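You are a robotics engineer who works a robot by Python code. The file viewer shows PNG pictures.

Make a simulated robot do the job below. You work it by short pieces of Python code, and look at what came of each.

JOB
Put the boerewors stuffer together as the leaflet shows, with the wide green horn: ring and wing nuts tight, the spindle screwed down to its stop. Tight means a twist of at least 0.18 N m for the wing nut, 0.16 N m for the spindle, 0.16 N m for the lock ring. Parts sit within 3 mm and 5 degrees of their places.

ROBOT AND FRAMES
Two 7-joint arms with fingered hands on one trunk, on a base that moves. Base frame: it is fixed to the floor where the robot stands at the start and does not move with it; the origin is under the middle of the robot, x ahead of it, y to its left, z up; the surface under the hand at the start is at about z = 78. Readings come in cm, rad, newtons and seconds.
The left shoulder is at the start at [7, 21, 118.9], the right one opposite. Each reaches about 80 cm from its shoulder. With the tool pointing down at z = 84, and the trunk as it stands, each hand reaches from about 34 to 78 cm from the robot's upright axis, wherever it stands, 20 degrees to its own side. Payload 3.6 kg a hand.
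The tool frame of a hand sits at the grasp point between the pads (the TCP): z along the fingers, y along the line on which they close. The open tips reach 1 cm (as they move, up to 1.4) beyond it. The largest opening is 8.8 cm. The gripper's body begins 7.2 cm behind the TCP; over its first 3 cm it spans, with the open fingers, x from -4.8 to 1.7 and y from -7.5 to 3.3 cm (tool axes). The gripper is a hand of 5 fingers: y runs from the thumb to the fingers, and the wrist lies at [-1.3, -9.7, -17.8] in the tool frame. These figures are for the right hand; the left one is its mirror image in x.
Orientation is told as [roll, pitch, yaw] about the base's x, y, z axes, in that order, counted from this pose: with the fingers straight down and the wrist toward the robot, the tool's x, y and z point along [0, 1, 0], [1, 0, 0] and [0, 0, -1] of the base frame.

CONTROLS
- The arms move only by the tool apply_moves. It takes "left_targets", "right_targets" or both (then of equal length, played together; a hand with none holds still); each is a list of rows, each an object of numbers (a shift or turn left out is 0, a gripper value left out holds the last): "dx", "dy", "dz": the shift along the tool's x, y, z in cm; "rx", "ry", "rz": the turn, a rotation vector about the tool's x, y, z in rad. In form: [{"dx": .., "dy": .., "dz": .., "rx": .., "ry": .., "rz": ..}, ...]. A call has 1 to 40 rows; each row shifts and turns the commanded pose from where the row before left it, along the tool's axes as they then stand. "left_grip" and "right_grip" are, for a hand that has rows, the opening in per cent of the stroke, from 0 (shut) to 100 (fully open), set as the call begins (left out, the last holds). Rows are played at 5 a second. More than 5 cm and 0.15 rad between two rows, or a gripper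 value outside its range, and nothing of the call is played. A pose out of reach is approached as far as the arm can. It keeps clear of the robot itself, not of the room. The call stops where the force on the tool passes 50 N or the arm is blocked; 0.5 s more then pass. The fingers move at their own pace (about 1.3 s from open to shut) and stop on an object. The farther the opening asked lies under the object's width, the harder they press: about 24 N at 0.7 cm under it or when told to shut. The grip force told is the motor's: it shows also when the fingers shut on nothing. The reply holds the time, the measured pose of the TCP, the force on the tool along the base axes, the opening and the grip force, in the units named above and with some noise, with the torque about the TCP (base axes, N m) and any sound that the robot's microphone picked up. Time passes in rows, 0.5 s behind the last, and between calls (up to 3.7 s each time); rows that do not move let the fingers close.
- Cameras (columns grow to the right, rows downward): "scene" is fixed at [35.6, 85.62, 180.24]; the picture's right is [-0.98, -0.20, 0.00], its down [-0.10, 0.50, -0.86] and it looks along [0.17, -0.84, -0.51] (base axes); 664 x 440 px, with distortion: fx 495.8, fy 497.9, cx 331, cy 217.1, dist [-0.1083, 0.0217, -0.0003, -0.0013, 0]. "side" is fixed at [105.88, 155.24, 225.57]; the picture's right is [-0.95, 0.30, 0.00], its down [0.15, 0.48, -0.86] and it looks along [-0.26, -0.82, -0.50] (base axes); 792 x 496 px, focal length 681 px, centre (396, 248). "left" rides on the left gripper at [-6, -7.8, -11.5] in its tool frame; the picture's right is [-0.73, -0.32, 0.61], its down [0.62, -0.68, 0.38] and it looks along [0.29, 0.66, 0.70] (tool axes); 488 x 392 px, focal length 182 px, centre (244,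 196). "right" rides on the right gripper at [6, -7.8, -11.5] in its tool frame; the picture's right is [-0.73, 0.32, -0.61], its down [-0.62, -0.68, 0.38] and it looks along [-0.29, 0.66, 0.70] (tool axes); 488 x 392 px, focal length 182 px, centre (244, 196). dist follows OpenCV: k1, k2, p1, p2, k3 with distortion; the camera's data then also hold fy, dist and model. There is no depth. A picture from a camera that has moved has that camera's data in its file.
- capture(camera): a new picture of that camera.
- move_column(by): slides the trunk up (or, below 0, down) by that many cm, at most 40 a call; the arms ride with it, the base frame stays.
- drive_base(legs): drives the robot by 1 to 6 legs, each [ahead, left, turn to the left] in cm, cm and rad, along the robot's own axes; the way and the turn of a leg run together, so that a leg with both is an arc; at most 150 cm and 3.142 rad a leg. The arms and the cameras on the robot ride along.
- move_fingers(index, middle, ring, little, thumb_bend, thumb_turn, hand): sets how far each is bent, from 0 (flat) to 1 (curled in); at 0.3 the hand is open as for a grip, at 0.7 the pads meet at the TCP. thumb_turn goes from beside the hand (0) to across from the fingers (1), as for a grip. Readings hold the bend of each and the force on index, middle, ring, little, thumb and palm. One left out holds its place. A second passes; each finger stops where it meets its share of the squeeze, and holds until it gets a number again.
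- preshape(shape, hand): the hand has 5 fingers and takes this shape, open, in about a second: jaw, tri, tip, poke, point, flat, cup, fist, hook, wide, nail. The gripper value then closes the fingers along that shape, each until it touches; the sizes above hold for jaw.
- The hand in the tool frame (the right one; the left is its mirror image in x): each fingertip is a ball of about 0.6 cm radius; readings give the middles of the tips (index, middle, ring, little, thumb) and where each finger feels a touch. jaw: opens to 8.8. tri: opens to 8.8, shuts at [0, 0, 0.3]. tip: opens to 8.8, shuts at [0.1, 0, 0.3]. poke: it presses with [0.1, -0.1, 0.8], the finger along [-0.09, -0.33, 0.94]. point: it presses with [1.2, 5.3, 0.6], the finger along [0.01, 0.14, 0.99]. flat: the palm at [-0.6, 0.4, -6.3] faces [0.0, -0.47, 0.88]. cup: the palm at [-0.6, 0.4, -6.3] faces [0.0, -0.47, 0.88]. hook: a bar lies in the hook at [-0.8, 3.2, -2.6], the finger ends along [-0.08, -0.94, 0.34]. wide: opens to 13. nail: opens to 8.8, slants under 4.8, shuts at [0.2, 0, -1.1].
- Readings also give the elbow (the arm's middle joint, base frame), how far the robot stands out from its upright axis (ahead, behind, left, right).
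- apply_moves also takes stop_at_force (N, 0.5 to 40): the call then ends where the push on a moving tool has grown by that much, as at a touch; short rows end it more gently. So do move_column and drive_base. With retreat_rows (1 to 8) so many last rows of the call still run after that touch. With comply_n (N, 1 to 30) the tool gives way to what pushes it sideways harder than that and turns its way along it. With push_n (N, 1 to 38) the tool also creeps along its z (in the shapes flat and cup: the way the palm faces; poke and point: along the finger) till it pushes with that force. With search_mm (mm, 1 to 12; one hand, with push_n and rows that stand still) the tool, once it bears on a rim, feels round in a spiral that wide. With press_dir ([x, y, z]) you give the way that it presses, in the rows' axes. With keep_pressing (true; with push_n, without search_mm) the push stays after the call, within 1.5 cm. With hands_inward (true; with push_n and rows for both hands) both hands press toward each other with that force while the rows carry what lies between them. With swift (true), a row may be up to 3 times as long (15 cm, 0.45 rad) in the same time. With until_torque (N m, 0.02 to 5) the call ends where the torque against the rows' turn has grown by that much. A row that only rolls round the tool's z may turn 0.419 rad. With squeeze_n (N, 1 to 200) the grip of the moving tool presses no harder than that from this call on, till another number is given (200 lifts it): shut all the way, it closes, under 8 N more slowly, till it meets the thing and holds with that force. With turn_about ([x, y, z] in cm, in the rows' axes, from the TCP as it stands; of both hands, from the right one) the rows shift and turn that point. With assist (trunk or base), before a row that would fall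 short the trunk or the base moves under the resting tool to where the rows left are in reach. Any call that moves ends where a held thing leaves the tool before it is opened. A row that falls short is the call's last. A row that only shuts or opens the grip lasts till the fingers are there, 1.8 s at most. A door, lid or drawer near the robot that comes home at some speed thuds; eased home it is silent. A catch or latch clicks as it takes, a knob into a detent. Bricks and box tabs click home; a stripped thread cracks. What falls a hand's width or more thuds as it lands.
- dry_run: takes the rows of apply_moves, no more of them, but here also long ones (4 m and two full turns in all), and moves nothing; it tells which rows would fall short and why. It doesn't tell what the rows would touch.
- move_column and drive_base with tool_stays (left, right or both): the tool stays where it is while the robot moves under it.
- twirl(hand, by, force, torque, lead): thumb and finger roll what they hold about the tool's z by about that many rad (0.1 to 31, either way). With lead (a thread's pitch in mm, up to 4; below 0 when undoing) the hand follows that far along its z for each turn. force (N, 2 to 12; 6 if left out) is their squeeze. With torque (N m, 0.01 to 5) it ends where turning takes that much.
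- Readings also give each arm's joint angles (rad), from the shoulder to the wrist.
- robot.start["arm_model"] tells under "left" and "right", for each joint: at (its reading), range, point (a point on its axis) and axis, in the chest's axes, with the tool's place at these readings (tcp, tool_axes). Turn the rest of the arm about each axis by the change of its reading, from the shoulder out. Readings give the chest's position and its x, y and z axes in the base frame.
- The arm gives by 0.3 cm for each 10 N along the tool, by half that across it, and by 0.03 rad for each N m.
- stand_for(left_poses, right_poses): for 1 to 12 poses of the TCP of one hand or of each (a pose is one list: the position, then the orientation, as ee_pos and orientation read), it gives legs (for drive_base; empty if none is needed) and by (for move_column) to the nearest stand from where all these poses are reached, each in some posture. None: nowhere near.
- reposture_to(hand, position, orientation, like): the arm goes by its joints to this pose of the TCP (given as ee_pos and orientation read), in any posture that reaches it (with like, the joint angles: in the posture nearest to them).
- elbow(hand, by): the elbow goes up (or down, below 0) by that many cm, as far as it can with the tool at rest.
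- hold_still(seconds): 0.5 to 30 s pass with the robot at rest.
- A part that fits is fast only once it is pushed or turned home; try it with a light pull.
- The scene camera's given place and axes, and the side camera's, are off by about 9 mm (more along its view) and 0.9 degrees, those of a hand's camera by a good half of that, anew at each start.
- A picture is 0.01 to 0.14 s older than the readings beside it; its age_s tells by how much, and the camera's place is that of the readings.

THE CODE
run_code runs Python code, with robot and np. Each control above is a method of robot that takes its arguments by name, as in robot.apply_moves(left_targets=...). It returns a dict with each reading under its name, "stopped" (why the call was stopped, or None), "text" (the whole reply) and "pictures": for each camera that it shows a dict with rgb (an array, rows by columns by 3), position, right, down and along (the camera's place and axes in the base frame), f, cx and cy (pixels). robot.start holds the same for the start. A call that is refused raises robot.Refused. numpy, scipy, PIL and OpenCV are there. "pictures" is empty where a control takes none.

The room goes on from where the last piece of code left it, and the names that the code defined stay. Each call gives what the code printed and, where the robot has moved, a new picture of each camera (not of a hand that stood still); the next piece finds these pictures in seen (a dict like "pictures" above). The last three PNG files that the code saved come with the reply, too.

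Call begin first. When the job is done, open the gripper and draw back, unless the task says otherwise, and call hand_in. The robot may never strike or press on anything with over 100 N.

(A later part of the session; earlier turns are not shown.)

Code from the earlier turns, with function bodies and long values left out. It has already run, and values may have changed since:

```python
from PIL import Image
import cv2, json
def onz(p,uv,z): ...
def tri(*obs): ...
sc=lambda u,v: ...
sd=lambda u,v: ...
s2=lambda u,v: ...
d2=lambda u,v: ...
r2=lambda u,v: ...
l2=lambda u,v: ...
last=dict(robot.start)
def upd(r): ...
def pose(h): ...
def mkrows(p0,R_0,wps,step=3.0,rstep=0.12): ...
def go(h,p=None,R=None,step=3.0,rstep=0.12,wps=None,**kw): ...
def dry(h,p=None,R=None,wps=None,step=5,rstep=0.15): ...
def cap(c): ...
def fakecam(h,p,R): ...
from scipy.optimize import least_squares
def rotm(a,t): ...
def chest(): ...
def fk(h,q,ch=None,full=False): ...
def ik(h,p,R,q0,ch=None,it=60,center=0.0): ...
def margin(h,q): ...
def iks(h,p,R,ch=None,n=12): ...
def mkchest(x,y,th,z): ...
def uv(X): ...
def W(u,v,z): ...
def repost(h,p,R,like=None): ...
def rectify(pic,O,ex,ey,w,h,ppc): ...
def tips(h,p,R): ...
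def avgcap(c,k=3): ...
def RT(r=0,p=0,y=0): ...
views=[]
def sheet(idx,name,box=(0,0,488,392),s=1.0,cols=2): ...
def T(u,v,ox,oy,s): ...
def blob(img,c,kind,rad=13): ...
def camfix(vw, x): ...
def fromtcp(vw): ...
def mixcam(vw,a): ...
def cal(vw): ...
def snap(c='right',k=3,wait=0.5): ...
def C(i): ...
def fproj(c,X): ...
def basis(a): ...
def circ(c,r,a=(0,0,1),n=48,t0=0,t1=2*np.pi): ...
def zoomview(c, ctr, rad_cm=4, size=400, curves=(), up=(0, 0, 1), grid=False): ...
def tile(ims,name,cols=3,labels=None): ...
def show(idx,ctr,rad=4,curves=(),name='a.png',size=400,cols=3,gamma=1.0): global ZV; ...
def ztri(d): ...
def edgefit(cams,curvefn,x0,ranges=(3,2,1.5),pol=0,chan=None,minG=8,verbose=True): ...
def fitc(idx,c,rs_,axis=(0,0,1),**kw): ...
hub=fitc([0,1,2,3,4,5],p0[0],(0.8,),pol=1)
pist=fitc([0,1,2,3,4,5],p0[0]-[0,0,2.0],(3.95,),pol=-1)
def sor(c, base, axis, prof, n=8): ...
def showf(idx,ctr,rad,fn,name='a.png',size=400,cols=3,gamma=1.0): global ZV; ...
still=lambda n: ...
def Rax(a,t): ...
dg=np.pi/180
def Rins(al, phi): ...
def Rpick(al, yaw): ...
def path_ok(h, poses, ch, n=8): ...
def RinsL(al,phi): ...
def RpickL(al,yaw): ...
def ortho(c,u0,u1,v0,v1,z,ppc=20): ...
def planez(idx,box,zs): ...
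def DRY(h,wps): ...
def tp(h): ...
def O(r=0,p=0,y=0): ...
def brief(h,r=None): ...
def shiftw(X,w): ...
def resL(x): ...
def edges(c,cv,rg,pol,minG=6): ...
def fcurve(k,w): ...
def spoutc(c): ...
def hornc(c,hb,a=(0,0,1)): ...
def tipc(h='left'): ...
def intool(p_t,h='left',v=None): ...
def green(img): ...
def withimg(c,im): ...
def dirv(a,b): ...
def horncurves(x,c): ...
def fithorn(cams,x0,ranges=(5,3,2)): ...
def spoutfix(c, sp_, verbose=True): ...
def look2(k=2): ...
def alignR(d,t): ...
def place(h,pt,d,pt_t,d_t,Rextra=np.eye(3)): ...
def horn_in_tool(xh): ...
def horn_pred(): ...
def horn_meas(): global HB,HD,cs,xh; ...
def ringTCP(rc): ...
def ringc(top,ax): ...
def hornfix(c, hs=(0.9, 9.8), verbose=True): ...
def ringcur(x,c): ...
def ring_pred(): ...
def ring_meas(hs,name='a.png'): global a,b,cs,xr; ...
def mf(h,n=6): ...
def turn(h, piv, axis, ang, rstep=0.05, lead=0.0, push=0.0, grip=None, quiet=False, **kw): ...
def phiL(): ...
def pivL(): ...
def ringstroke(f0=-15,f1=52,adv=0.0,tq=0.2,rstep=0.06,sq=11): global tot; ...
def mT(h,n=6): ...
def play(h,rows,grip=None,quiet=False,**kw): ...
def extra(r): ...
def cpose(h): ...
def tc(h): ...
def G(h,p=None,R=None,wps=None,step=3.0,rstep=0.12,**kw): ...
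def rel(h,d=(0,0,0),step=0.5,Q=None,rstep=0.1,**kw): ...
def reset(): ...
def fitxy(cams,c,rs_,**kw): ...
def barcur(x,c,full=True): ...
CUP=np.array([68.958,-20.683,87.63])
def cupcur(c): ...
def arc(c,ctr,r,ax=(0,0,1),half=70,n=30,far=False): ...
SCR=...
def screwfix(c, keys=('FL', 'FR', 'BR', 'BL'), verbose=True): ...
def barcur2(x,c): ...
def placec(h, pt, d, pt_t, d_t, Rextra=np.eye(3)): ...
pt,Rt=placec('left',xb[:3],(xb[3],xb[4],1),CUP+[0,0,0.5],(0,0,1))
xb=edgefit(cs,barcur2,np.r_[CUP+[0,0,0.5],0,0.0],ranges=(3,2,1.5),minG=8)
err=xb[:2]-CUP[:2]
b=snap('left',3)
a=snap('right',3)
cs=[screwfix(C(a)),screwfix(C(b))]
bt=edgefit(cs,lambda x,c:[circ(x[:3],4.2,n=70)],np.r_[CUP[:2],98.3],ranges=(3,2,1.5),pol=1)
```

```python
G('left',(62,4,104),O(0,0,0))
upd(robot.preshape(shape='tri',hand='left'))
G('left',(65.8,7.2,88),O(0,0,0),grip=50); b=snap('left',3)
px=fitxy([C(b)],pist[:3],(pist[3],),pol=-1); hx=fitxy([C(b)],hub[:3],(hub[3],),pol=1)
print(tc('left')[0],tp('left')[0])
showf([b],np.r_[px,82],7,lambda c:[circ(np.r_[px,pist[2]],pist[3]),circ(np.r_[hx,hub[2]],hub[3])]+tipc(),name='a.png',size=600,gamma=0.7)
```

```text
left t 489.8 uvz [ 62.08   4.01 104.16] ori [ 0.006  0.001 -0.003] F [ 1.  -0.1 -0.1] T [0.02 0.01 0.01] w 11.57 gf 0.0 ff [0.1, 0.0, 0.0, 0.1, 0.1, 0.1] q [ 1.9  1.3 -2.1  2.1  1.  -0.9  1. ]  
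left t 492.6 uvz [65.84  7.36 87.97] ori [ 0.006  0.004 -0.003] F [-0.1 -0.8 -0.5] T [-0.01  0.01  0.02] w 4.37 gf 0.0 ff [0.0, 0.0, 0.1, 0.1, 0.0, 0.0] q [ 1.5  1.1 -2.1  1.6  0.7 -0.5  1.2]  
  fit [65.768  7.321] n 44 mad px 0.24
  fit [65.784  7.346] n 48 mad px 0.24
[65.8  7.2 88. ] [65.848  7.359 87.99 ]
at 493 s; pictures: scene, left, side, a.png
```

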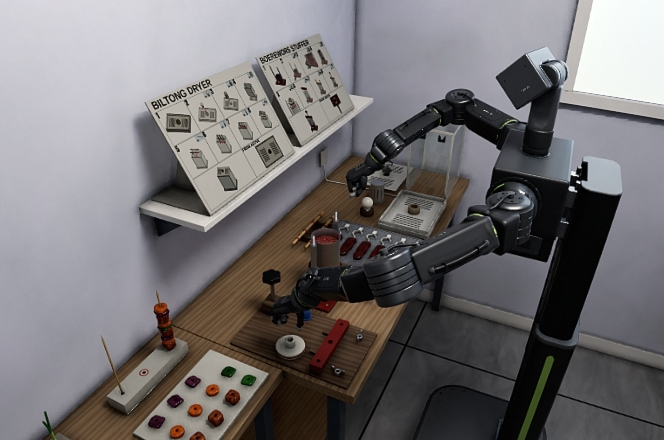

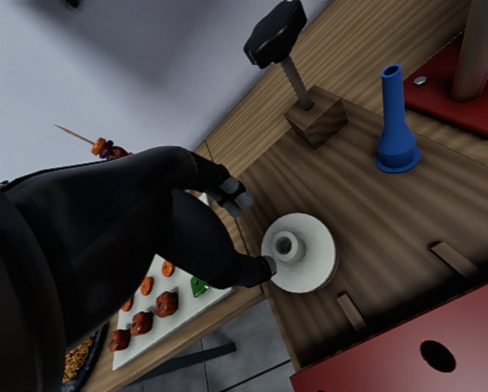

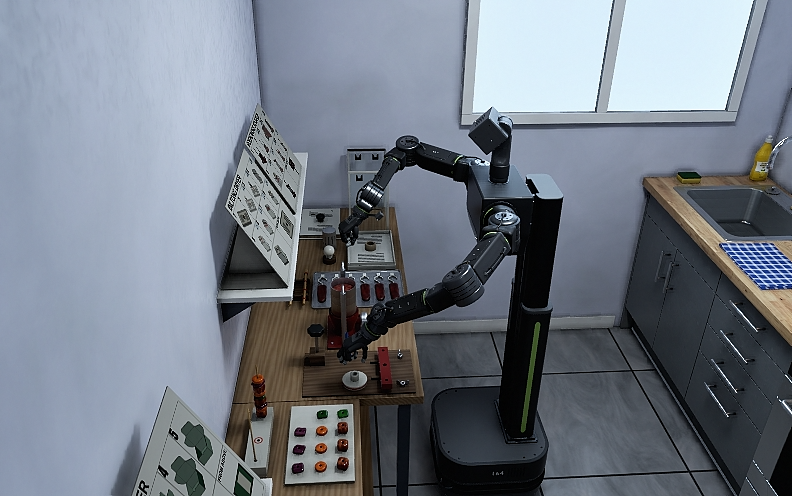

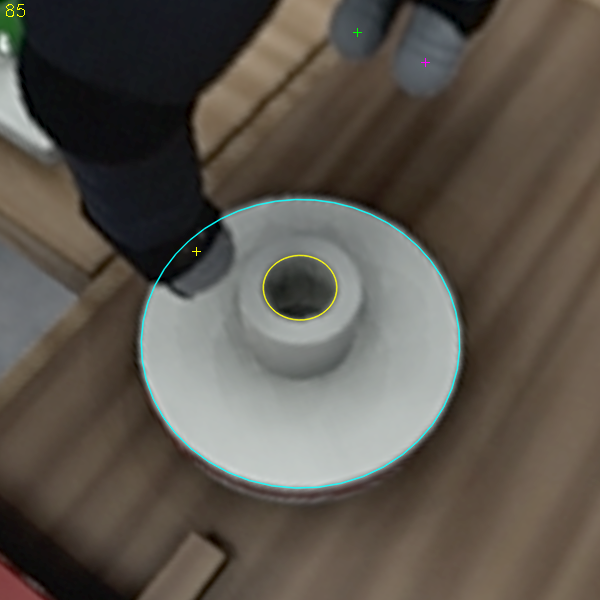

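```python
G('left',(65.72,7.18,81.9),O(0,0,0),step=0.5,stop_at_force=3)
play('left',still(7),grip=0,squeeze_n=6,quiet=True)
play('left',still(3),grip=0,squeeze_n=11); print(last['left_fingertips'],last.get('left_touch'))
b0=snap('left',3,0); pg,Rg=tp('left')
rel('left',(0,0,2),step=0.4); mf('left',4)
G('left',wps=[((64,6,94),None),((60,2,108),None),((62,-20.7,108),None),((68.85,-20.75,107),None)],step=2.2)
G('left',(68.85,-20.75,103),None,step=0.6,stop_at_force=3)
a=snap('right',3); b=snap('left',3,0)
BT=np.array([68.95,-20.70,98.45])
p,R=tp('left'); xp=np.r_[p+R@Rg.T@(np.r_[px,pist[2]]-pg),0,0]
def piscur(x,c):
    top=x[:3]; ax=np.array([x[3],x[4],1.]); ax/=np.linalg.norm(ax)
    return [circ(top,3.98,ax,n=70),circ(top+2.24*ax,0.835,ax,n=20),arc(c,top-1.4*ax,3.98,ax,half=70)]
showf([a,b],BT+[0,0,2],7,lambda c:piscur(xp,c)+[circ(BT,4.2,n=70)],name='a.png',size=700,gamma=0.8)
```

```text
left t 496.2 uvz [65.65  7.39 81.94] ori [ 0.006  0.004 -0.003] F [ 0.4 -0.1  0. ] T [-0.01  0.02  0.01] w 4.35 gf 0.1 ff [0.0, 0.1, 0.0, 0.0, 0.1, 0.0] q [ 1.3  1.  -2.   1.5  0.6 -0.4  1.3]  
left t 500.4 uvz [65.66  7.4  81.95] ori [ 0.006  0.003 -0.003] F [-0.3  0.3  0.1] T [ 0.03 -0.03  0.01] w 0.01 gf 10.5 ff [0.0, 0.0, 0.0, 0.1, 0.0, 0.0] q [ 1.3  1.  -2.   1.5  0.6 -0.4  1.3]  
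[[-0.73, 0.17, 0.32], [0.72, 0.15, 0.36], [2.11, -0.4, -5.4], [3.07, -0.53, -5.86], [0.0, -0.2, 0.23]] [[-0.59, 4.39, -1.73], [0.75, 4.36, 0.42], [2.03, 4.19, 0.07], None, [-0.15, -4.08, -1.67]]
left t 502.5 uvz [65.75  7.45 83.84] ori [ 0.006  0.003 -0.003] F [-0.6  0.3 -0.5] T [-0.03 -0.01 -0.02] w 0.01 gf 11.5 ff [0.0, 0.0, 0.0, 0.1, 0.0, 0.0] q [ 1.3  1.  -2.1  1.5  0.6 -0.5  1.3]  
   mean F [0.03 0.01 0.  ] uvz [65.78  7.47 83.86] T [0.01 0.   0.03]
left t 510.4 uvz [ 69.18 -20.53 106.89] ori [ 0.003  0.    -0.002] F [ 0.1 -0.3 -0.8] T [ 0.03 -0.01 -0.02] w 0.01 gf 10.7 ff [0.1, 0.0, 0.1, 0.0, 0.0, 0.1] q [ 1.9  0.5 -2.   1.8  1.1 -1.1  1.4]  
left t 513.5 uvz [ 69.03 -20.51 102.89] ori [ 0.003  0.    -0.002] F [ 0.2 -0.4  0.2] T [ 0.04 -0.01 -0.01] w 0.01 gf 11.0 ff [0.0, 0.1, 0.1, 0.0, 0.0, 0.1] q [ 1.8  0.5 -2.   1.7  1.  -1.1  1.5]
at 515 s; pictures: scene, left, side, a.png
```

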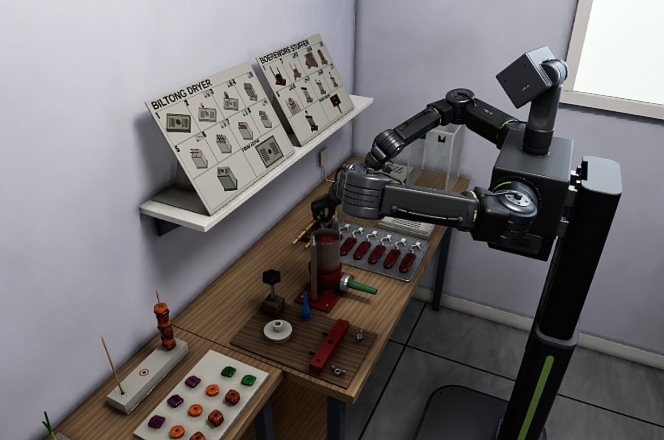

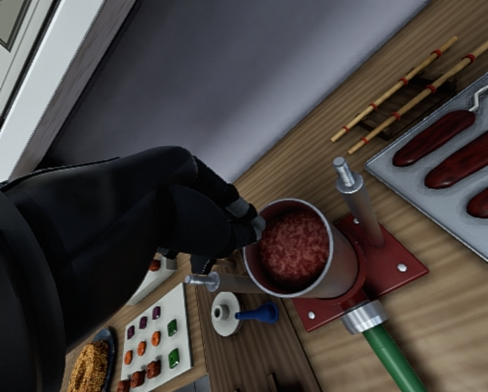

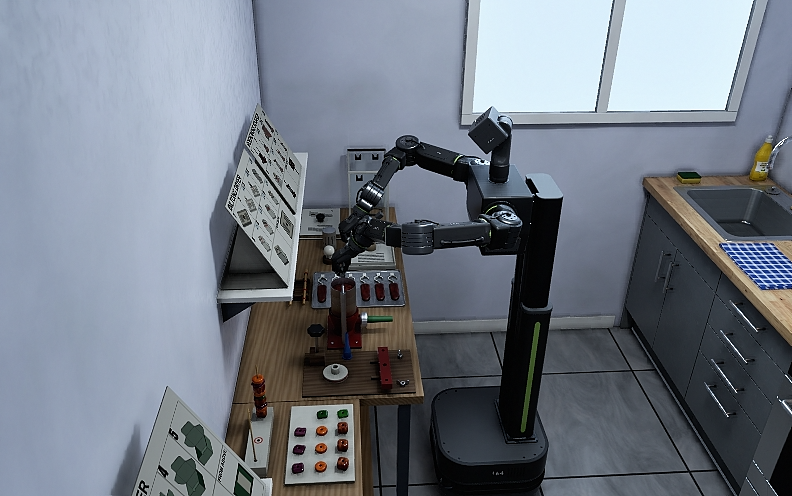

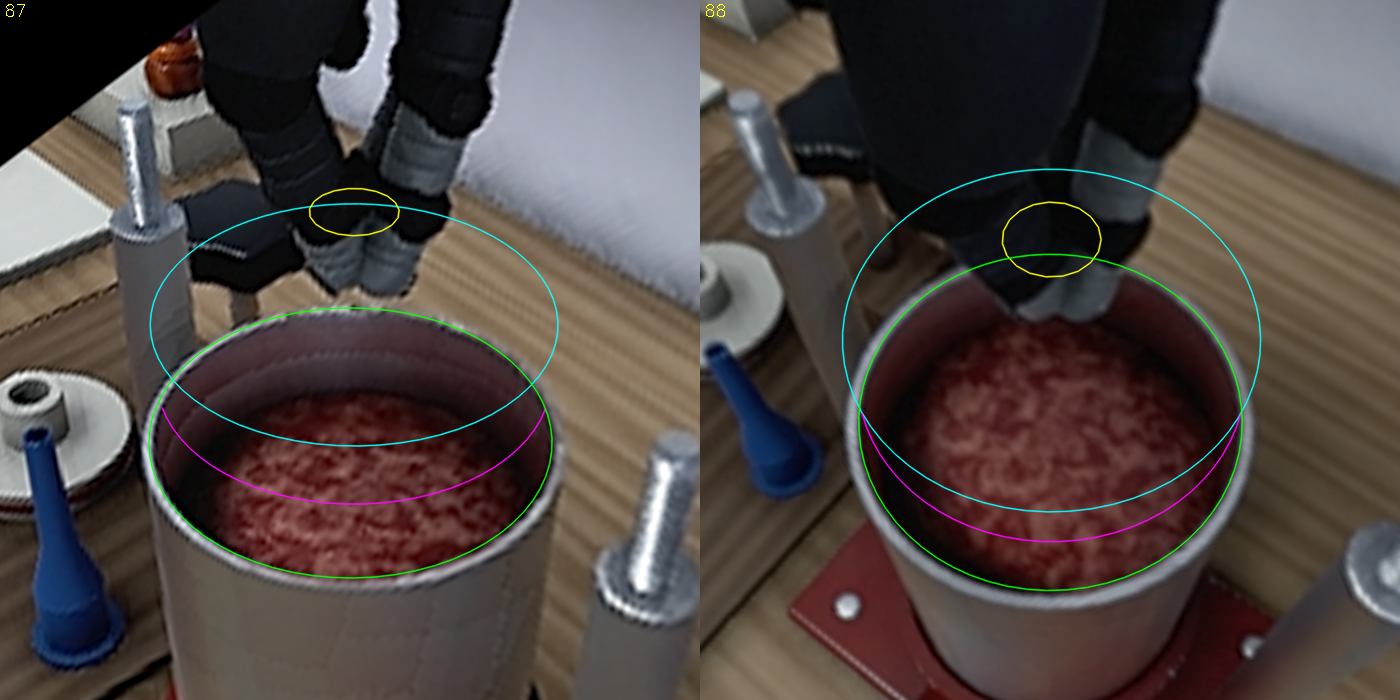

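```python
G('left',wps=[((66,-20.7,109),None),((62,0,108),None),((66,3,92),None)],grip=50)
b=snap('left',3)
tile([cv2.resize((255*(views[i]['rgb']/255.)**0.7).astype('u1'),None,fx=1.4,fy=1.4,interpolation=cv2.INTER_CUBIC) for i in (b0,b)],'a.png',2)
Image.fromarray(np.hstack([ortho(C(i),58,86,-10,14,80.37,22) for i in (b0,b)])).save('b.png')
```

```text
left t 522.1 uvz [66.08  3.32 91.97] ori [ 0.001  0.002 -0.002] F [0.2 0.8 0.7] T [ 0.02  0.03 -0.01] w 4.36 gf 0.0 ff [0.0, 0.0, 0.0, 0.0, 0.0, 0.0] q [ 1.6  1.1 -2.2  1.8  0.8 -0.7  1.2]
at 523 s; pictures: scene, left, side, a.png, b.png
```

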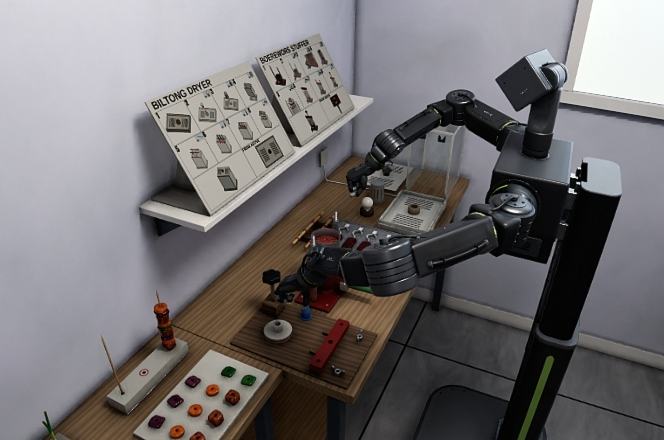

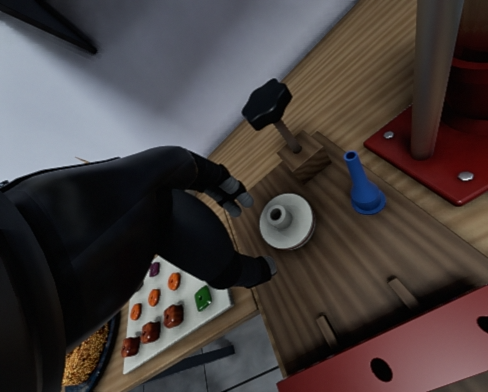

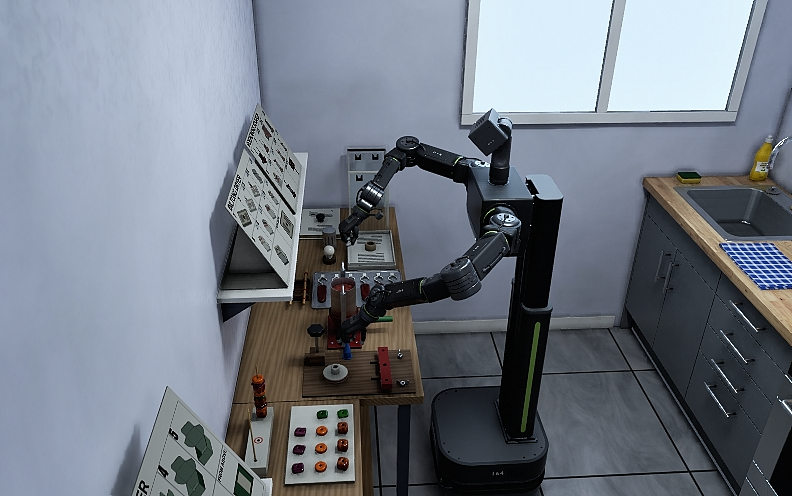

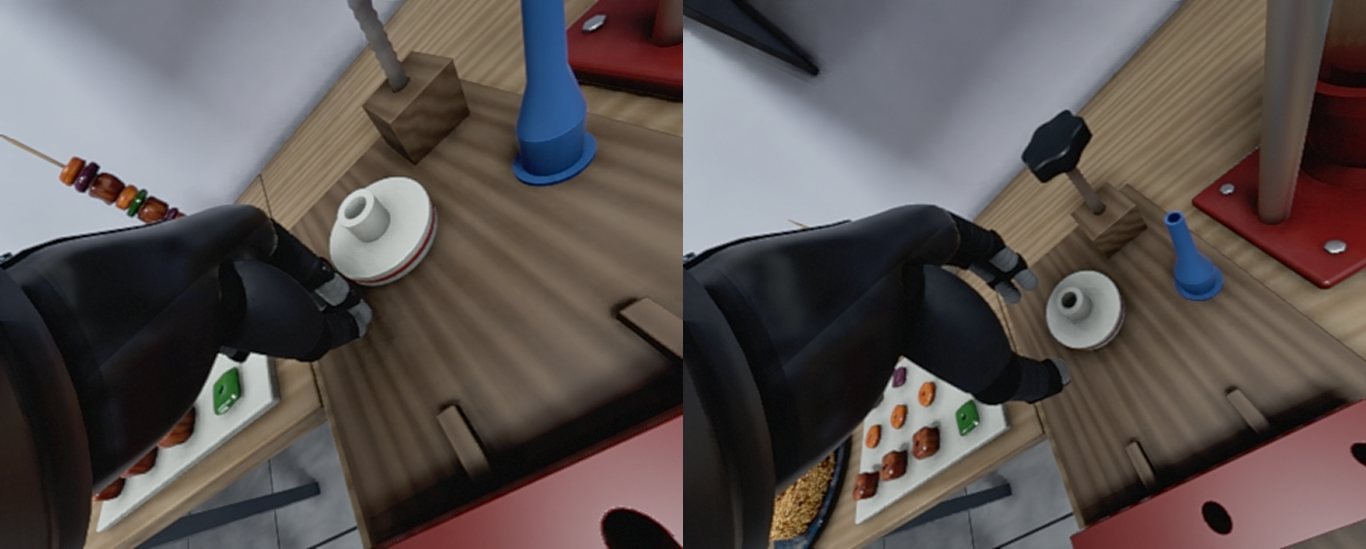

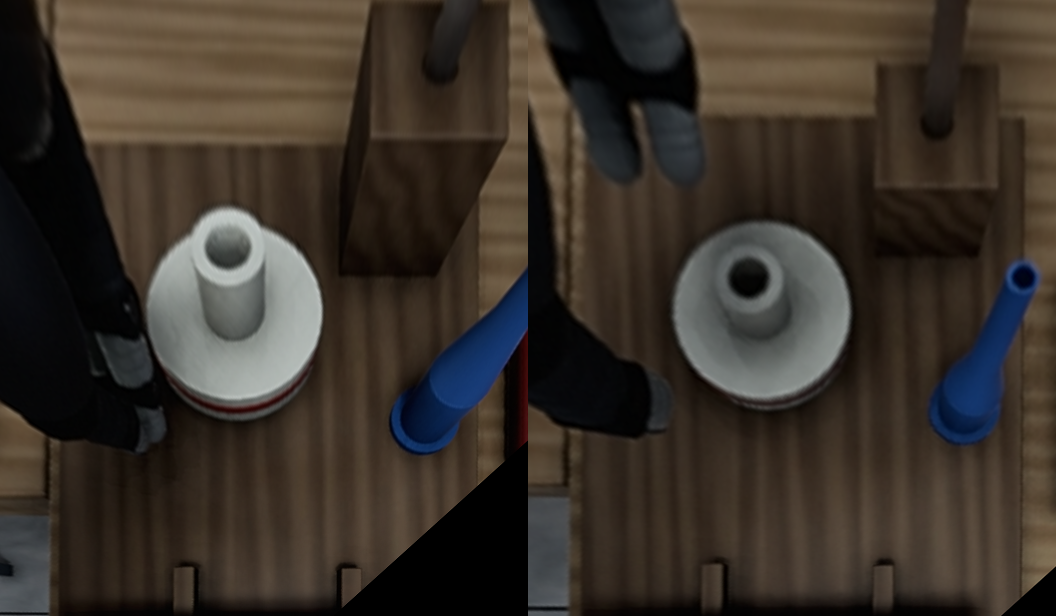

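```python
px=fitxy([C(b)],np.array([71.7,3.35,pist[2]]),(pist[3],),pol=-1)
G('left',np.r_[px,86]-[0,0.1,0],O(0,0,0),step=1.5); b=snap('left',3)
px=fitxy([C(b)],np.r_[px,pist[2]],(pist[3],),pol=-1); hx=fitxy([C(b)],np.r_[px,hub[2]],(hub[3],),pol=1)
p,R=tp('left'); rel('left',np.r_[(px+hx)/2-p[:2],81.7-p[2]],step=0.5,stop_at_force=3)
ims=[]
for g in (42,37,33,30):
    r=play('left',still(3),grip=g,squeeze_n=10); print(last['left_fingertips'],r.get('left_touch'))
    b=snap('left',2,0); ims.append(zoomview(C(b),np.r_[px,81.5],5,400,tipc()+[circ(np.r_[px,hub[2]],hub[3])])['ov'])
    if max(last['left_finger forces'])>1.5: break
tile([(255*(i/255.)**0.7).astype('u1') for i in ims],'a.png',len(ims))
```

```text
fit [71.898  3.387] n 48 mad px 0.24
left t 524.2 uvz [72.04  3.75 85.82] ori [0.    0.005 0.   ] F [ 0.4 -0.3  0.7] T [ 0.    0.   -0.01] w 4.36 gf 0.0 ff [0.0, 0.1, 0.0, 0.1, 0.0, 0.0] q [ 1.5  0.8 -2.2  1.4  0.9 -0.4  1.2]  
  fit [71.955  3.519] n 43 mad px 0.23
  fit [71.973  3.541] n 48 mad px 0.25
left t 527.0 uvz [71.86  3.4  81.84] ori [-0.     0.003 -0.   ] F [-0.6 -0.6 -0.2] T [-0.01  0.03 -0.01] w 4.36 gf 0.1 ff [0.0, 0.0, 0.0, 0.0, 0.0, 0.0] q [ 1.3  0.8 -2.1  1.3  0.8 -0.4  1.2]  
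left t 528.2 uvz [71.86  3.43 81.86] ori [ 0.001  0.    -0.002] F [ 0.2  0.5 -0.3] T [-0.01 -0.01  0.01] w 3.78 gf 0.1 ff [0.0, 0.1, 0.1, 0.0, 0.0, 0.1] q [ 1.3  0.8 -2.1  1.3  0.8 -0.4  1.2]  
[[-0.68, 2.5, 0.24], [0.69, 2.53, 0.31], [2.11, -0.63, -4.56], [3.04, -0.77, -5.15], [0.08, -2.48, 0.12]] None
left t 529.2 uvz [71.86  3.43 81.85] ori [ 0.001  0.002 -0.002] F [ 0.6 -1.3 -0.9] T [ 0.01 -0.01  0.  ] w 3.31 gf 0.0 ff [0.0, 0.0, 0.0, 0.0, 0.1, 0.1] q [ 1.3  0.8 -2.1  1.3  0.8 -0.4  1.2]  
[[-0.69, 2.15, 0.36], [0.72, 2.24, 0.34], [2.11, -0.63, -4.56], [3.04, -0.77, -5.15], [0.03, -2.35, 0.17]] None
left t 530.3 uvz [71.86  3.43 81.85] ori [ 0.001  0.002 -0.002] F [-0.   0.9  0.4] T [-0.01 -0.01  0.02] w 2.83 gf 0.1 ff [0.1, 0.0, 0.1, 0.1, 0.1, 0.0] q [ 1.3  0.8 -2.1  1.3  0.8 -0.4  1.2]  
[[-0.69, 2.0, 0.3], [0.72, 2.03, 0.34], [2.09, -0.53, -4.69], [3.01, -0.67, -5.21], [0.01, -2.13, 0.31]] None
left t 531.1 uvz [71.86  3.43 81.86] ori [ 0.001  0.    -0.002] F [-0.1 -0.1  0.3] T [-0.01 -0.   -0.02] w 2.66 gf 0.1 ff [0.0, 0.1, 0.0, 0.0, 0.0, 0.0] q [ 1.3  0.8 -2.1  1.3  0.8 -0.4  1.2]  
[[-0.78, 1.89, 0.28], [0.78, 1.92, 0.27], [2.09, -0.53, -4.69], [3.01, -0.67, -5.21], [0.04, -1.99, 0.28]] None
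at 531 s; pictures: scene, left, side, a.png
```

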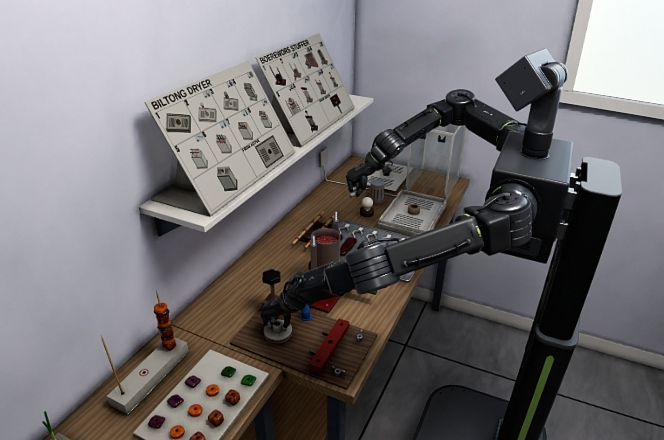

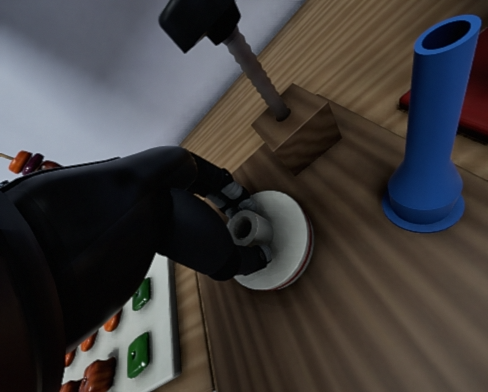

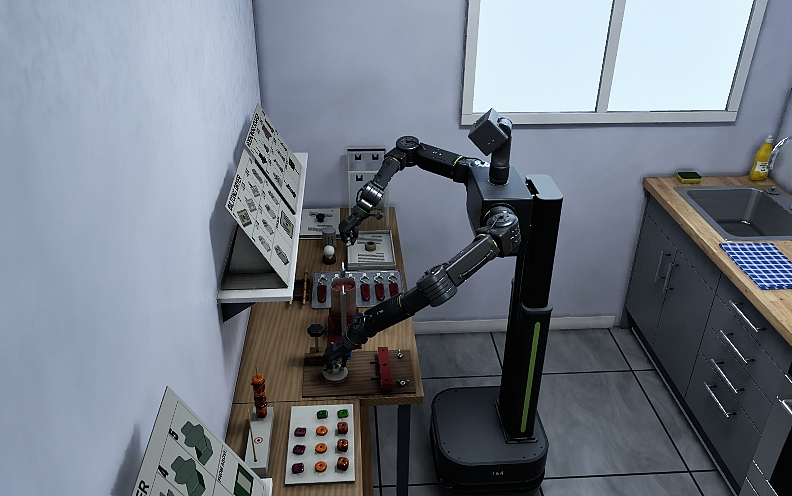

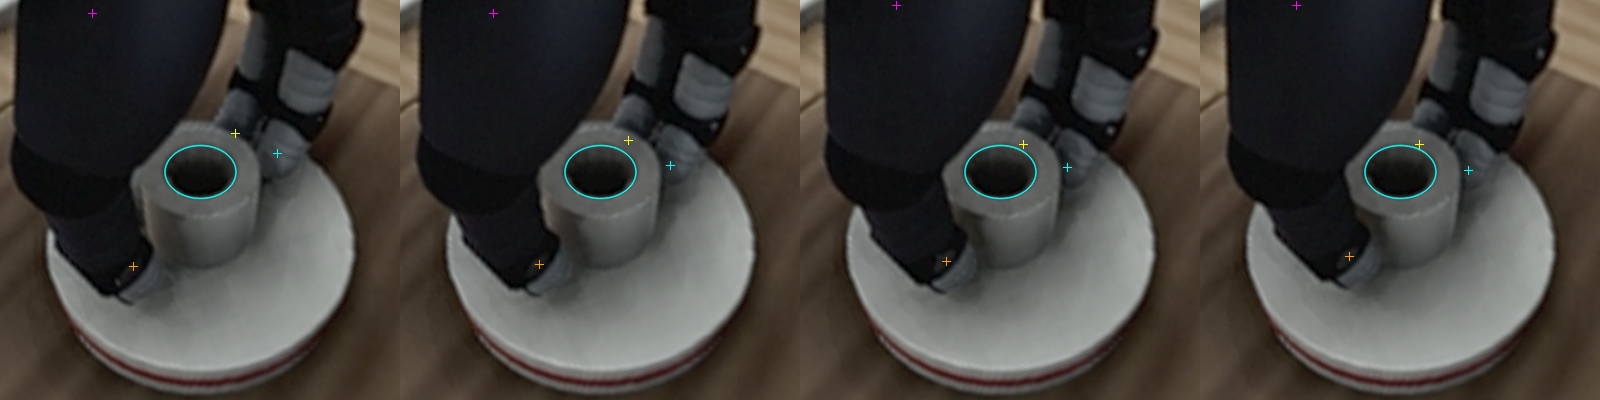

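```python
ims=[]
for g in (26.5,23,19.5):
    r=play('left',still(3),grip=g,squeeze_n=10); print(last['left_fingertips'],r.get('left_touch'))
    b=snap('left',2,0); ims.append(zoomview(C(b),np.r_[px,81.5],5,400,tipc()+[circ(np.r_[px,hub[2]],hub[3])])['ov'])
    if last['left_finger forces'][4]>5: break
tile([(255*(i/255.)**0.7).astype('u1') for i in ims],'a.png',len(ims))
```

```text
left t 532.4 uvz [71.86  3.43 81.84] ori [ 0.001  0.    -0.002] F [-0.4 -0.2 -0.4] T [-0.01  0.03  0.02] w 2.43 gf 3.1 ff [1.2, 1.2, 0.0, 0.0, 2.1, 0.0] q [ 1.3  0.8 -2.1  1.3  0.8 -0.4  1.2]  
[[-0.71, 1.64, 0.34], [0.68, 1.79, 0.35], [2.12, -0.57, -5.17], [2.96, -0.67, -5.59], [0.01, -1.74, 0.21]] [[-0.7, 1.33, 0.26], [0.49, 1.36, 0.32], None, None, [-0.05, -1.35, 0.27]]
left t 533.6 uvz [71.87  3.42 81.87] ori [ 0.001  0.    -0.002] F [-0.7 -0.9  0.5] T [-0.01  0.01 -0.02] w 2.12 gf 3.2 ff [1.9, 2.2, 0.1, 0.0, 3.7, 0.0] q [ 1.3  0.8 -2.1  1.3  0.8 -0.4  1.2]  
[[-0.71, 1.64, 0.34], [0.73, 1.73, 0.42], [2.19, -0.41, -5.39], [3.12, -0.46, -5.87], [-0.06, -1.67, 0.33]] [[-0.71, 1.34, 0.36], [0.52, 1.35, 0.37], None, None, [-0.08, -1.33, 0.27]]
left t 534.5 uvz [71.87  3.42 81.85] ori [ 0.001  0.    -0.002] F [ 0.1 -0.1 -0.5] T [ 0.   -0.01  0.01] w 2.11 gf 9.5 ff [4.4, 3.8, 0.0, 0.1, 8.9, 0.0] q [ 1.3  0.8 -2.1  1.3  0.8 -0.4  1.2]  
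[[-0.86, 1.65, 0.25], [0.78, 1.57, 0.35], [2.19, -0.41, -5.39], [3.12, -0.46, -5.87], [-0.03, -1.54, 0.18]] [[-0.71, 1.26, 0.34], [0.52, 1.32, 0.28], None, None, [-0.13, -1.21, 0.22]]
at 535 s; pictures: scene, left, side, a.png
```

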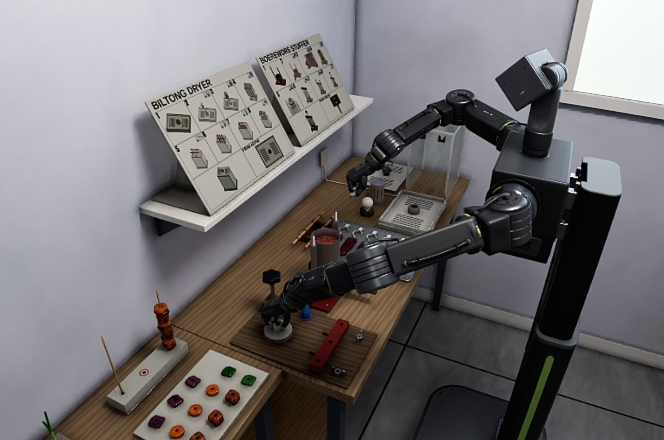

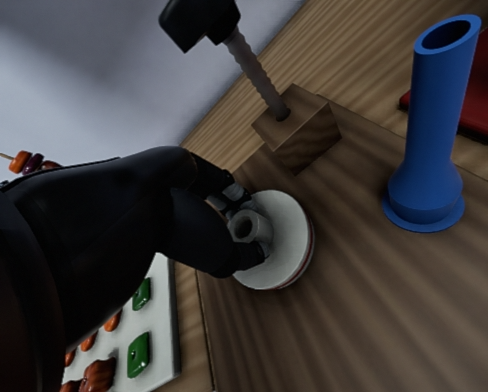

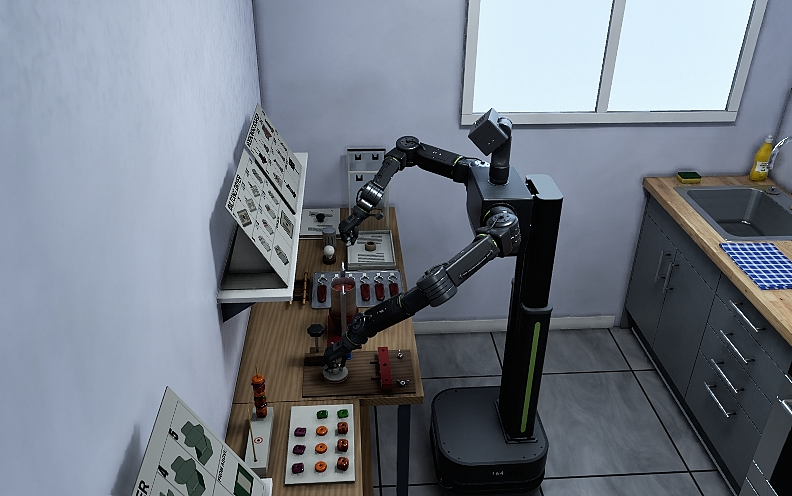

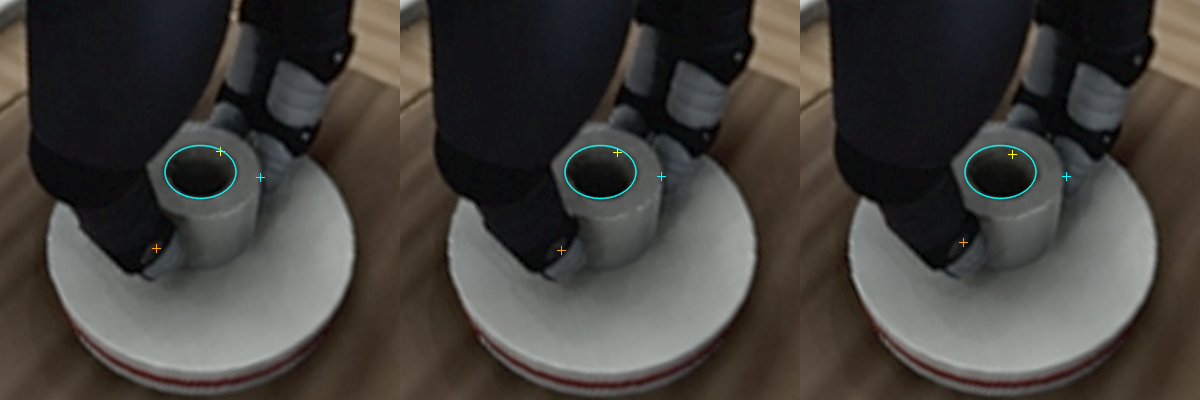

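```python
def held(h,f=2.0): return last[h+'_finger forces'][4]>f and last[h+'_grip_width']>0.3
pg,Rg=tp('left'); PT_=Rg.T@(np.r_[px,pist[2]]-pg)
rel('left',(0,0,1.5),step=0.3); mf('left',4)
if held('left'):
    G('left',wps=[((69,4,94),None),((60,2,108),None)],step=1.8)
if held('left'):
    G('left',wps=[((62,-20.7,108),None),((68.85,-20.75,107),None)],step=1.8)
    G('left',(68.85,-20.75,102.8),None,step=0.6,stop_at_force=3)
a=snap('right',3); b=snap('left',3,0)
p,R=tp('left'); xp=np.r_[p+R@PT_,0,0]
cs=[screwfix(C(a)),screwfix(C(b))]
xp=edgefit(cs,piscur,xp,ranges=(3,2,1.5),minG=12)
showf(cs,BT+[0,0,2],7,lambda c:piscur(xp,c)+[circ(BT,4.2,n=70)],name='a.png',size=700,gamma=0.8)
```

```text
left t 535.9 uvz [71.95  3.42 83.21] ori [ 0.001  0.    -0.002] F [-0.3 -0.1 -1.4] T [0.   0.   0.01] w 2.11 gf 9.3 ff [4.5, 3.8, 0.0, 0.0, 8.7, 0.1] q [ 1.4  0.8 -2.1  1.3  0.8 -0.4  1.2]  
   mean F [ 0.17 -0.15 -0.82] uvz [71.94  3.39 83.19] T [-0.02  0.03  0.  ]
left t 540.7 uvz [ 60.14   2.38 107.94] ori [ 0.001 -0.002 -0.002] F [-0.2  0.7 -1.3] T [-0.01 -0.03 -0.04] w 2.08 gf 10.4 ff [4.8, 4.6, 0.1, 0.1, 8.4, 0.1] q [ 2.   1.3 -2.   2.2  1.1 -1.1  1. ]  
left t 545.0 uvz [ 68.91 -20.52 106.83] ori [ 0.003  0.002 -0.002] F [-0.9 -0.5 -0.7] T [-0.01  0.01 -0.01] w 2.08 gf 10.3 ff [4.8, 4.5, 0.0, 0.0, 8.4, 0.1] q [ 1.9  0.5 -2.   1.8  1.1 -1.1  1.4]  
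left t 547.2 uvz [ 68.85 -20.57 102.69] ori [ 0.003  0.002 -0.002] F [ 0.1  1.  -1.3] T [-0.   -0.04 -0.04] w 2.06 gf 10.2 ff [4.9, 2.9, 0.0, 0.0, 8.3, 0.0] q [ 1.8  0.5 -2.   1.7  1.  -1.1  1.5]  
  cam fix [-0.09  0.01  0.06] ['FL', 'FR', 'BR'] [-0.1  0.  -0.1 -0.   0.2 -0. ]
  cam fix [ 0.1  -0.03  0.05] ['FL', 'FR', 'BR'] [ 0.1  0.3 -0.5  0.   0.4 -0.5]
  fit [ 68.999 -20.525 101.249   0.005  -0.007] n 181 mad px 0.37
at 548 s; pictures: scene, left, side, a.png
```

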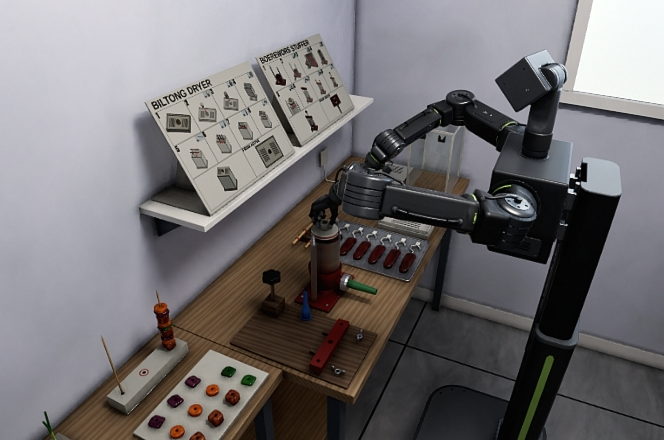

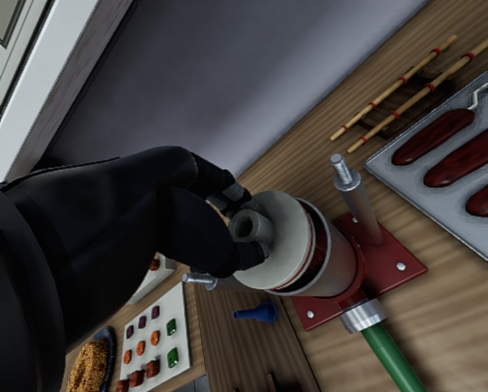

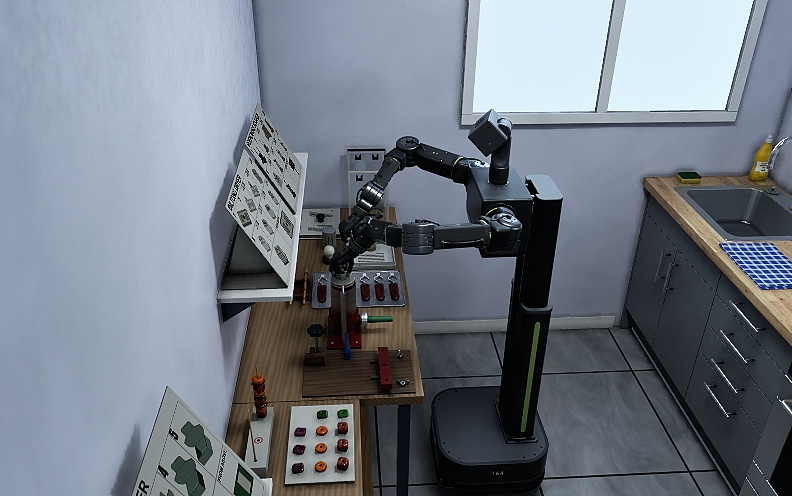

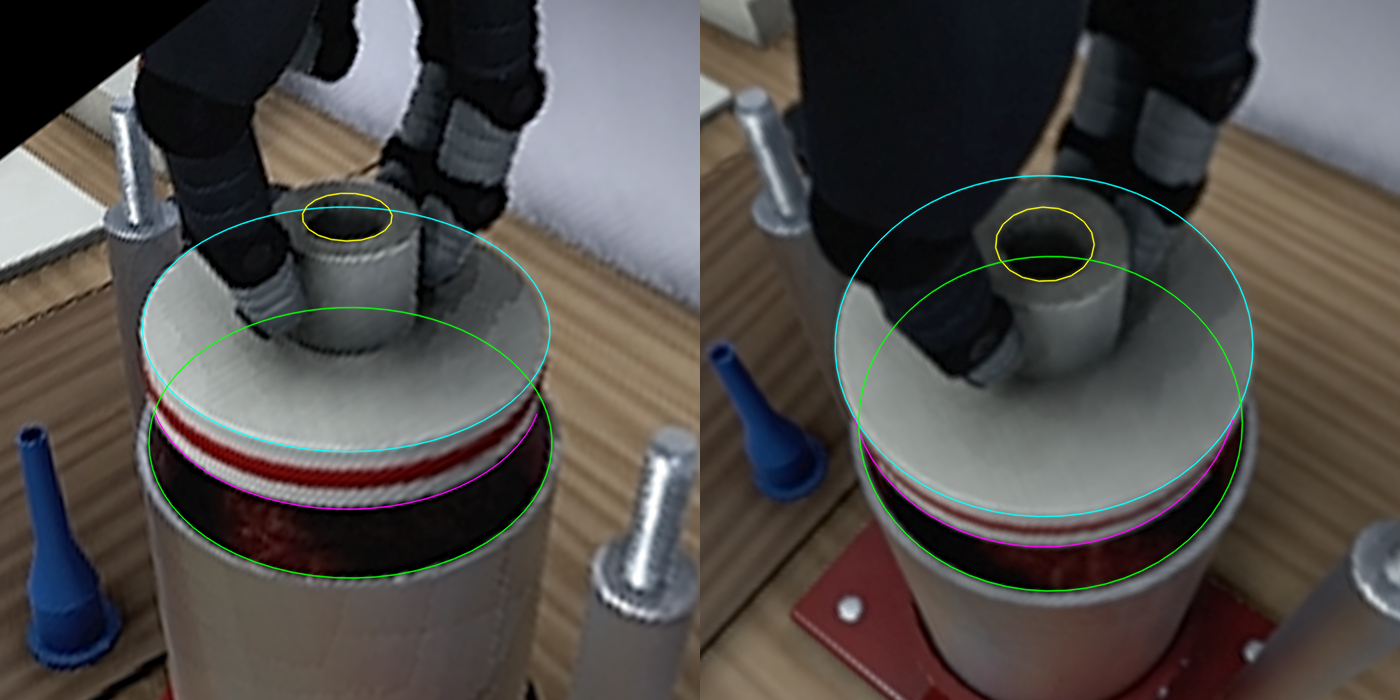

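```python
p,R=tc('left'); d=np.r_[BT[:2]-xp[:2],0]
G('left',wps=[(p+d+[0,0,-0.4],None),(p+d+[0,0,-4.6],None)],step=0.16,stop_at_force=3); mf('left',4)
a=snap('right',3,0); b=snap('left',3,0)
p,R=tp('left'); cs=[screwfix(C(a)),screwfix(C(b))]
xp=edgefit(cs,lambda x,c:piscur(x,c)[:2],np.r_[BT[:2],(p+R@PT_)[2],0,0],ranges=(3,2,1.5),minG=12)
showf(cs,BT+[0,0,0],7,lambda c:piscur(xp,c)[:2]+[circ(BT,4.2,n=70)],name='a.png',size=600,gamma=0.8)
```

```text
left t 553.5 uvz [ 68.67 -20.7   98.99] ori [ 0.003  0.002 -0.002] F [-0.6 -0.2  0.9] T [ 0.02  0.   -0.01] w 2.09 gf 9.9 ff [5.8, 3.7, 0.1, 0.1, 9.1, 0.1] q [ 1.7  0.5 -2.   1.7  0.9 -1.   1.6] STOP stopped in row 26 (left hand): the force on the tool changed by as much as was asked; the commanded pose now lies on the row's line, as far along as the tool got
   mean F [ 0.13  0.24 -0.12] uvz [ 68.66 -20.7   98.99] T [ 0.01 -0.01 -0.01]
  cam fix [-0.09  0.01  0.06] ['FL', 'FR', 'BR'] [-0.1  0.1 -0.1  0.   0.3 -0.1]
  cam fix [ 0.1  -0.11  0.03] ['FL', 'FR', 'BR'] [ 0.1  0.2 -0.7  0.1  0.9 -0.6]
  fit [ 68.681 -20.806  97.662   0.044   0.002] n 117 mad px 0.46
at 554 s; pictures: scene, left, side, a.png
```

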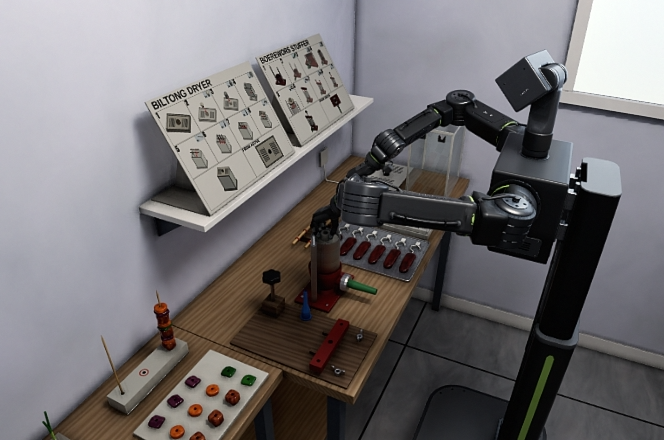

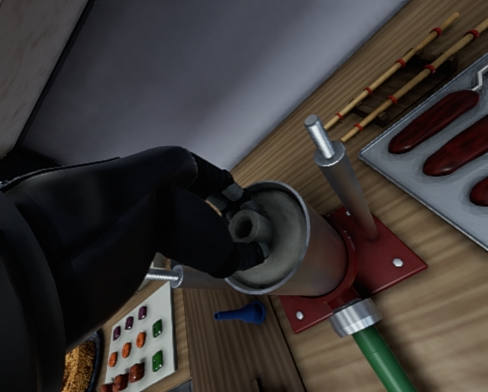

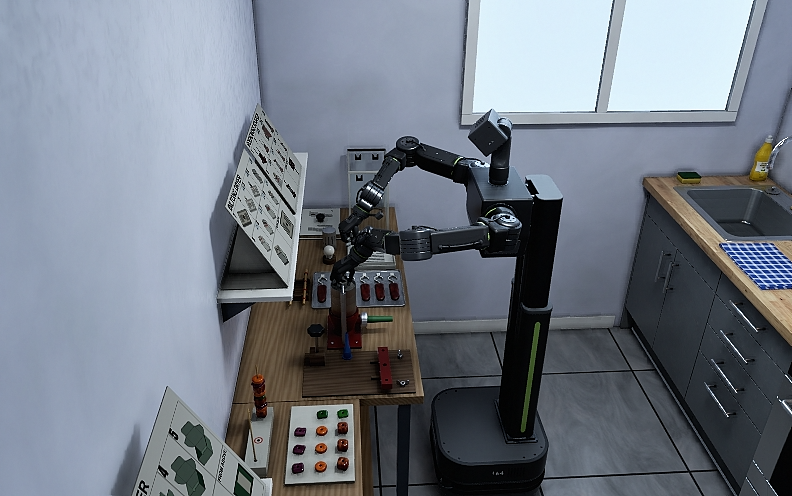

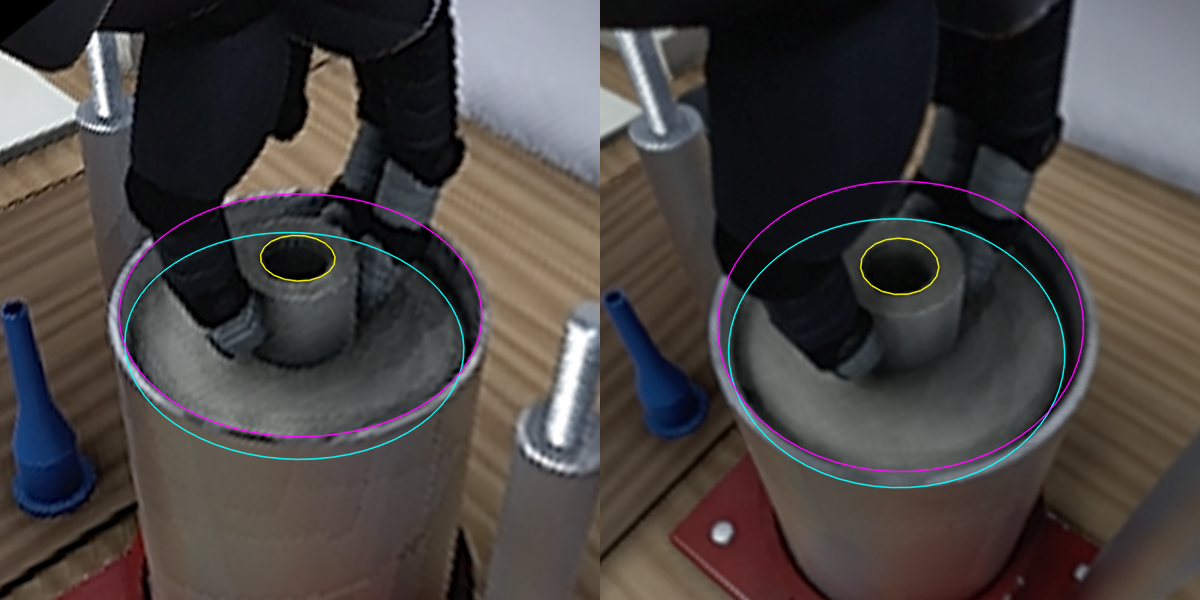

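```python
rel('left',(0,0,0.15),step=0.15,quiet=True); rel('left',(0.17,0.1,0),step=0.1,quiet=True); mf('left',3)
for k in range(6):
    rel('left',(0,0,-0.12),step=0.06,quiet=True); f=mf('left',3)
    if f[2]>3.5: break
play('left',still(3),grip=27,quiet=True); play('left',still(3),grip=40)
rel('left',(0,0,5),step=0.7,stop_at_force=3)
G('left',(64,-16,110),O(0,0,0))
a=snap('right',3); b=snap('left',3,0); cs=[screwfix(C(a)),screwfix(C(b))]
hp=edgefit(cs,lambda x,c:[circ(x[:3],0.835,n=30)],np.r_[BT[:2],99.8],ranges=(3,2,1.5),pol=1)
bt=edgefit(cs,lambda x,c:[circ(x[:3],4.4,n=70)],BT,ranges=(1.5,1.5),pol=-1)
showf(cs,BT+[0,0,0],7,lambda c:[circ(hp,0.835),circ(hp-[0,0,2.24],3.98,n=70),circ(BT,4.2,n=70)],name='a.png',size=600,gamma=0.8)
```

```text
mean F [-1.32 -0.87 -0.31] uvz [ 68.97 -20.69  99.08] T [ 0.03  0.04 -0.03]
   mean F [-2.36 -1.14  0.36] uvz [ 68.88 -20.73  99.09] T [ 0.01  0.02 -0.02]
   mean F [-1.62 -1.    1.28] uvz [ 68.72 -20.66  98.98] T [-0.05  0.02  0.04]
   mean F [-2.56 -1.46  3.34] uvz [ 68.73 -20.66  98.95] T [ 0.01  0.02 -0.01]
   mean F [-2.73 -1.1   5.44] uvz [ 68.84 -20.74  98.89] T [-0.03  0.    0.01]
left t 564.4 uvz [ 69.   -20.73  98.8 ] ori [ 0.003  0.    -0.002] F [ 0.6 -0.2 -0.5] T [0.01 0.01 0.01] w 3.52 gf 0.0 ff [0.1, 0.0, 0.0, 0.1, 0.0, 0.1] q [ 1.7  0.5 -2.   1.7  0.9 -1.   1.5]  
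left t 566.9 uvz [ 69.04 -20.58 103.54] ori [ 0.003  0.    -0.002] F [-0.5  0.9  0.6] T [-0.01 -0.    0.01] w 3.52 gf 0.0 ff [0.1, 0.0, 0.0, 0.0, 0.0, 0.0] q [ 1.8  0.5 -2.   1.7  1.  -1.1  1.5]  
left t 568.2 uvz [ 64.35 -16.06 109.9 ] ori [ 0.001  0.    -0.002] F [-0.1 -0.8 -0.5] T [0.02 0.03 0.01] w 3.48 gf 0.0 ff [0.0, 0.1, 0.0, 0.0, 0.0, 0.0] q [ 2.   0.7 -1.9  2.   1.1 -1.2  1.4]  
  cam fix [-0.13  0.02  0.07] ['FL', 'FR', 'BR'] [-0.1  0.1 -0.1  0.   0.3 -0.1]
  cam fix [ 0.12 -0.04  0.01] ['FL', 'FR', 'BR', 'BL'] [ 0.3  0.1 -0.  -0.  -0.2 -0.  -0.1 -0.1]
  fit [ 68.971 -20.695  99.819] n 60 mad px 0.24
  fit [ 68.879 -20.781  98.587] n 129 mad px 0.22
at 569 s; pictures: scene, left, side, a.png
```

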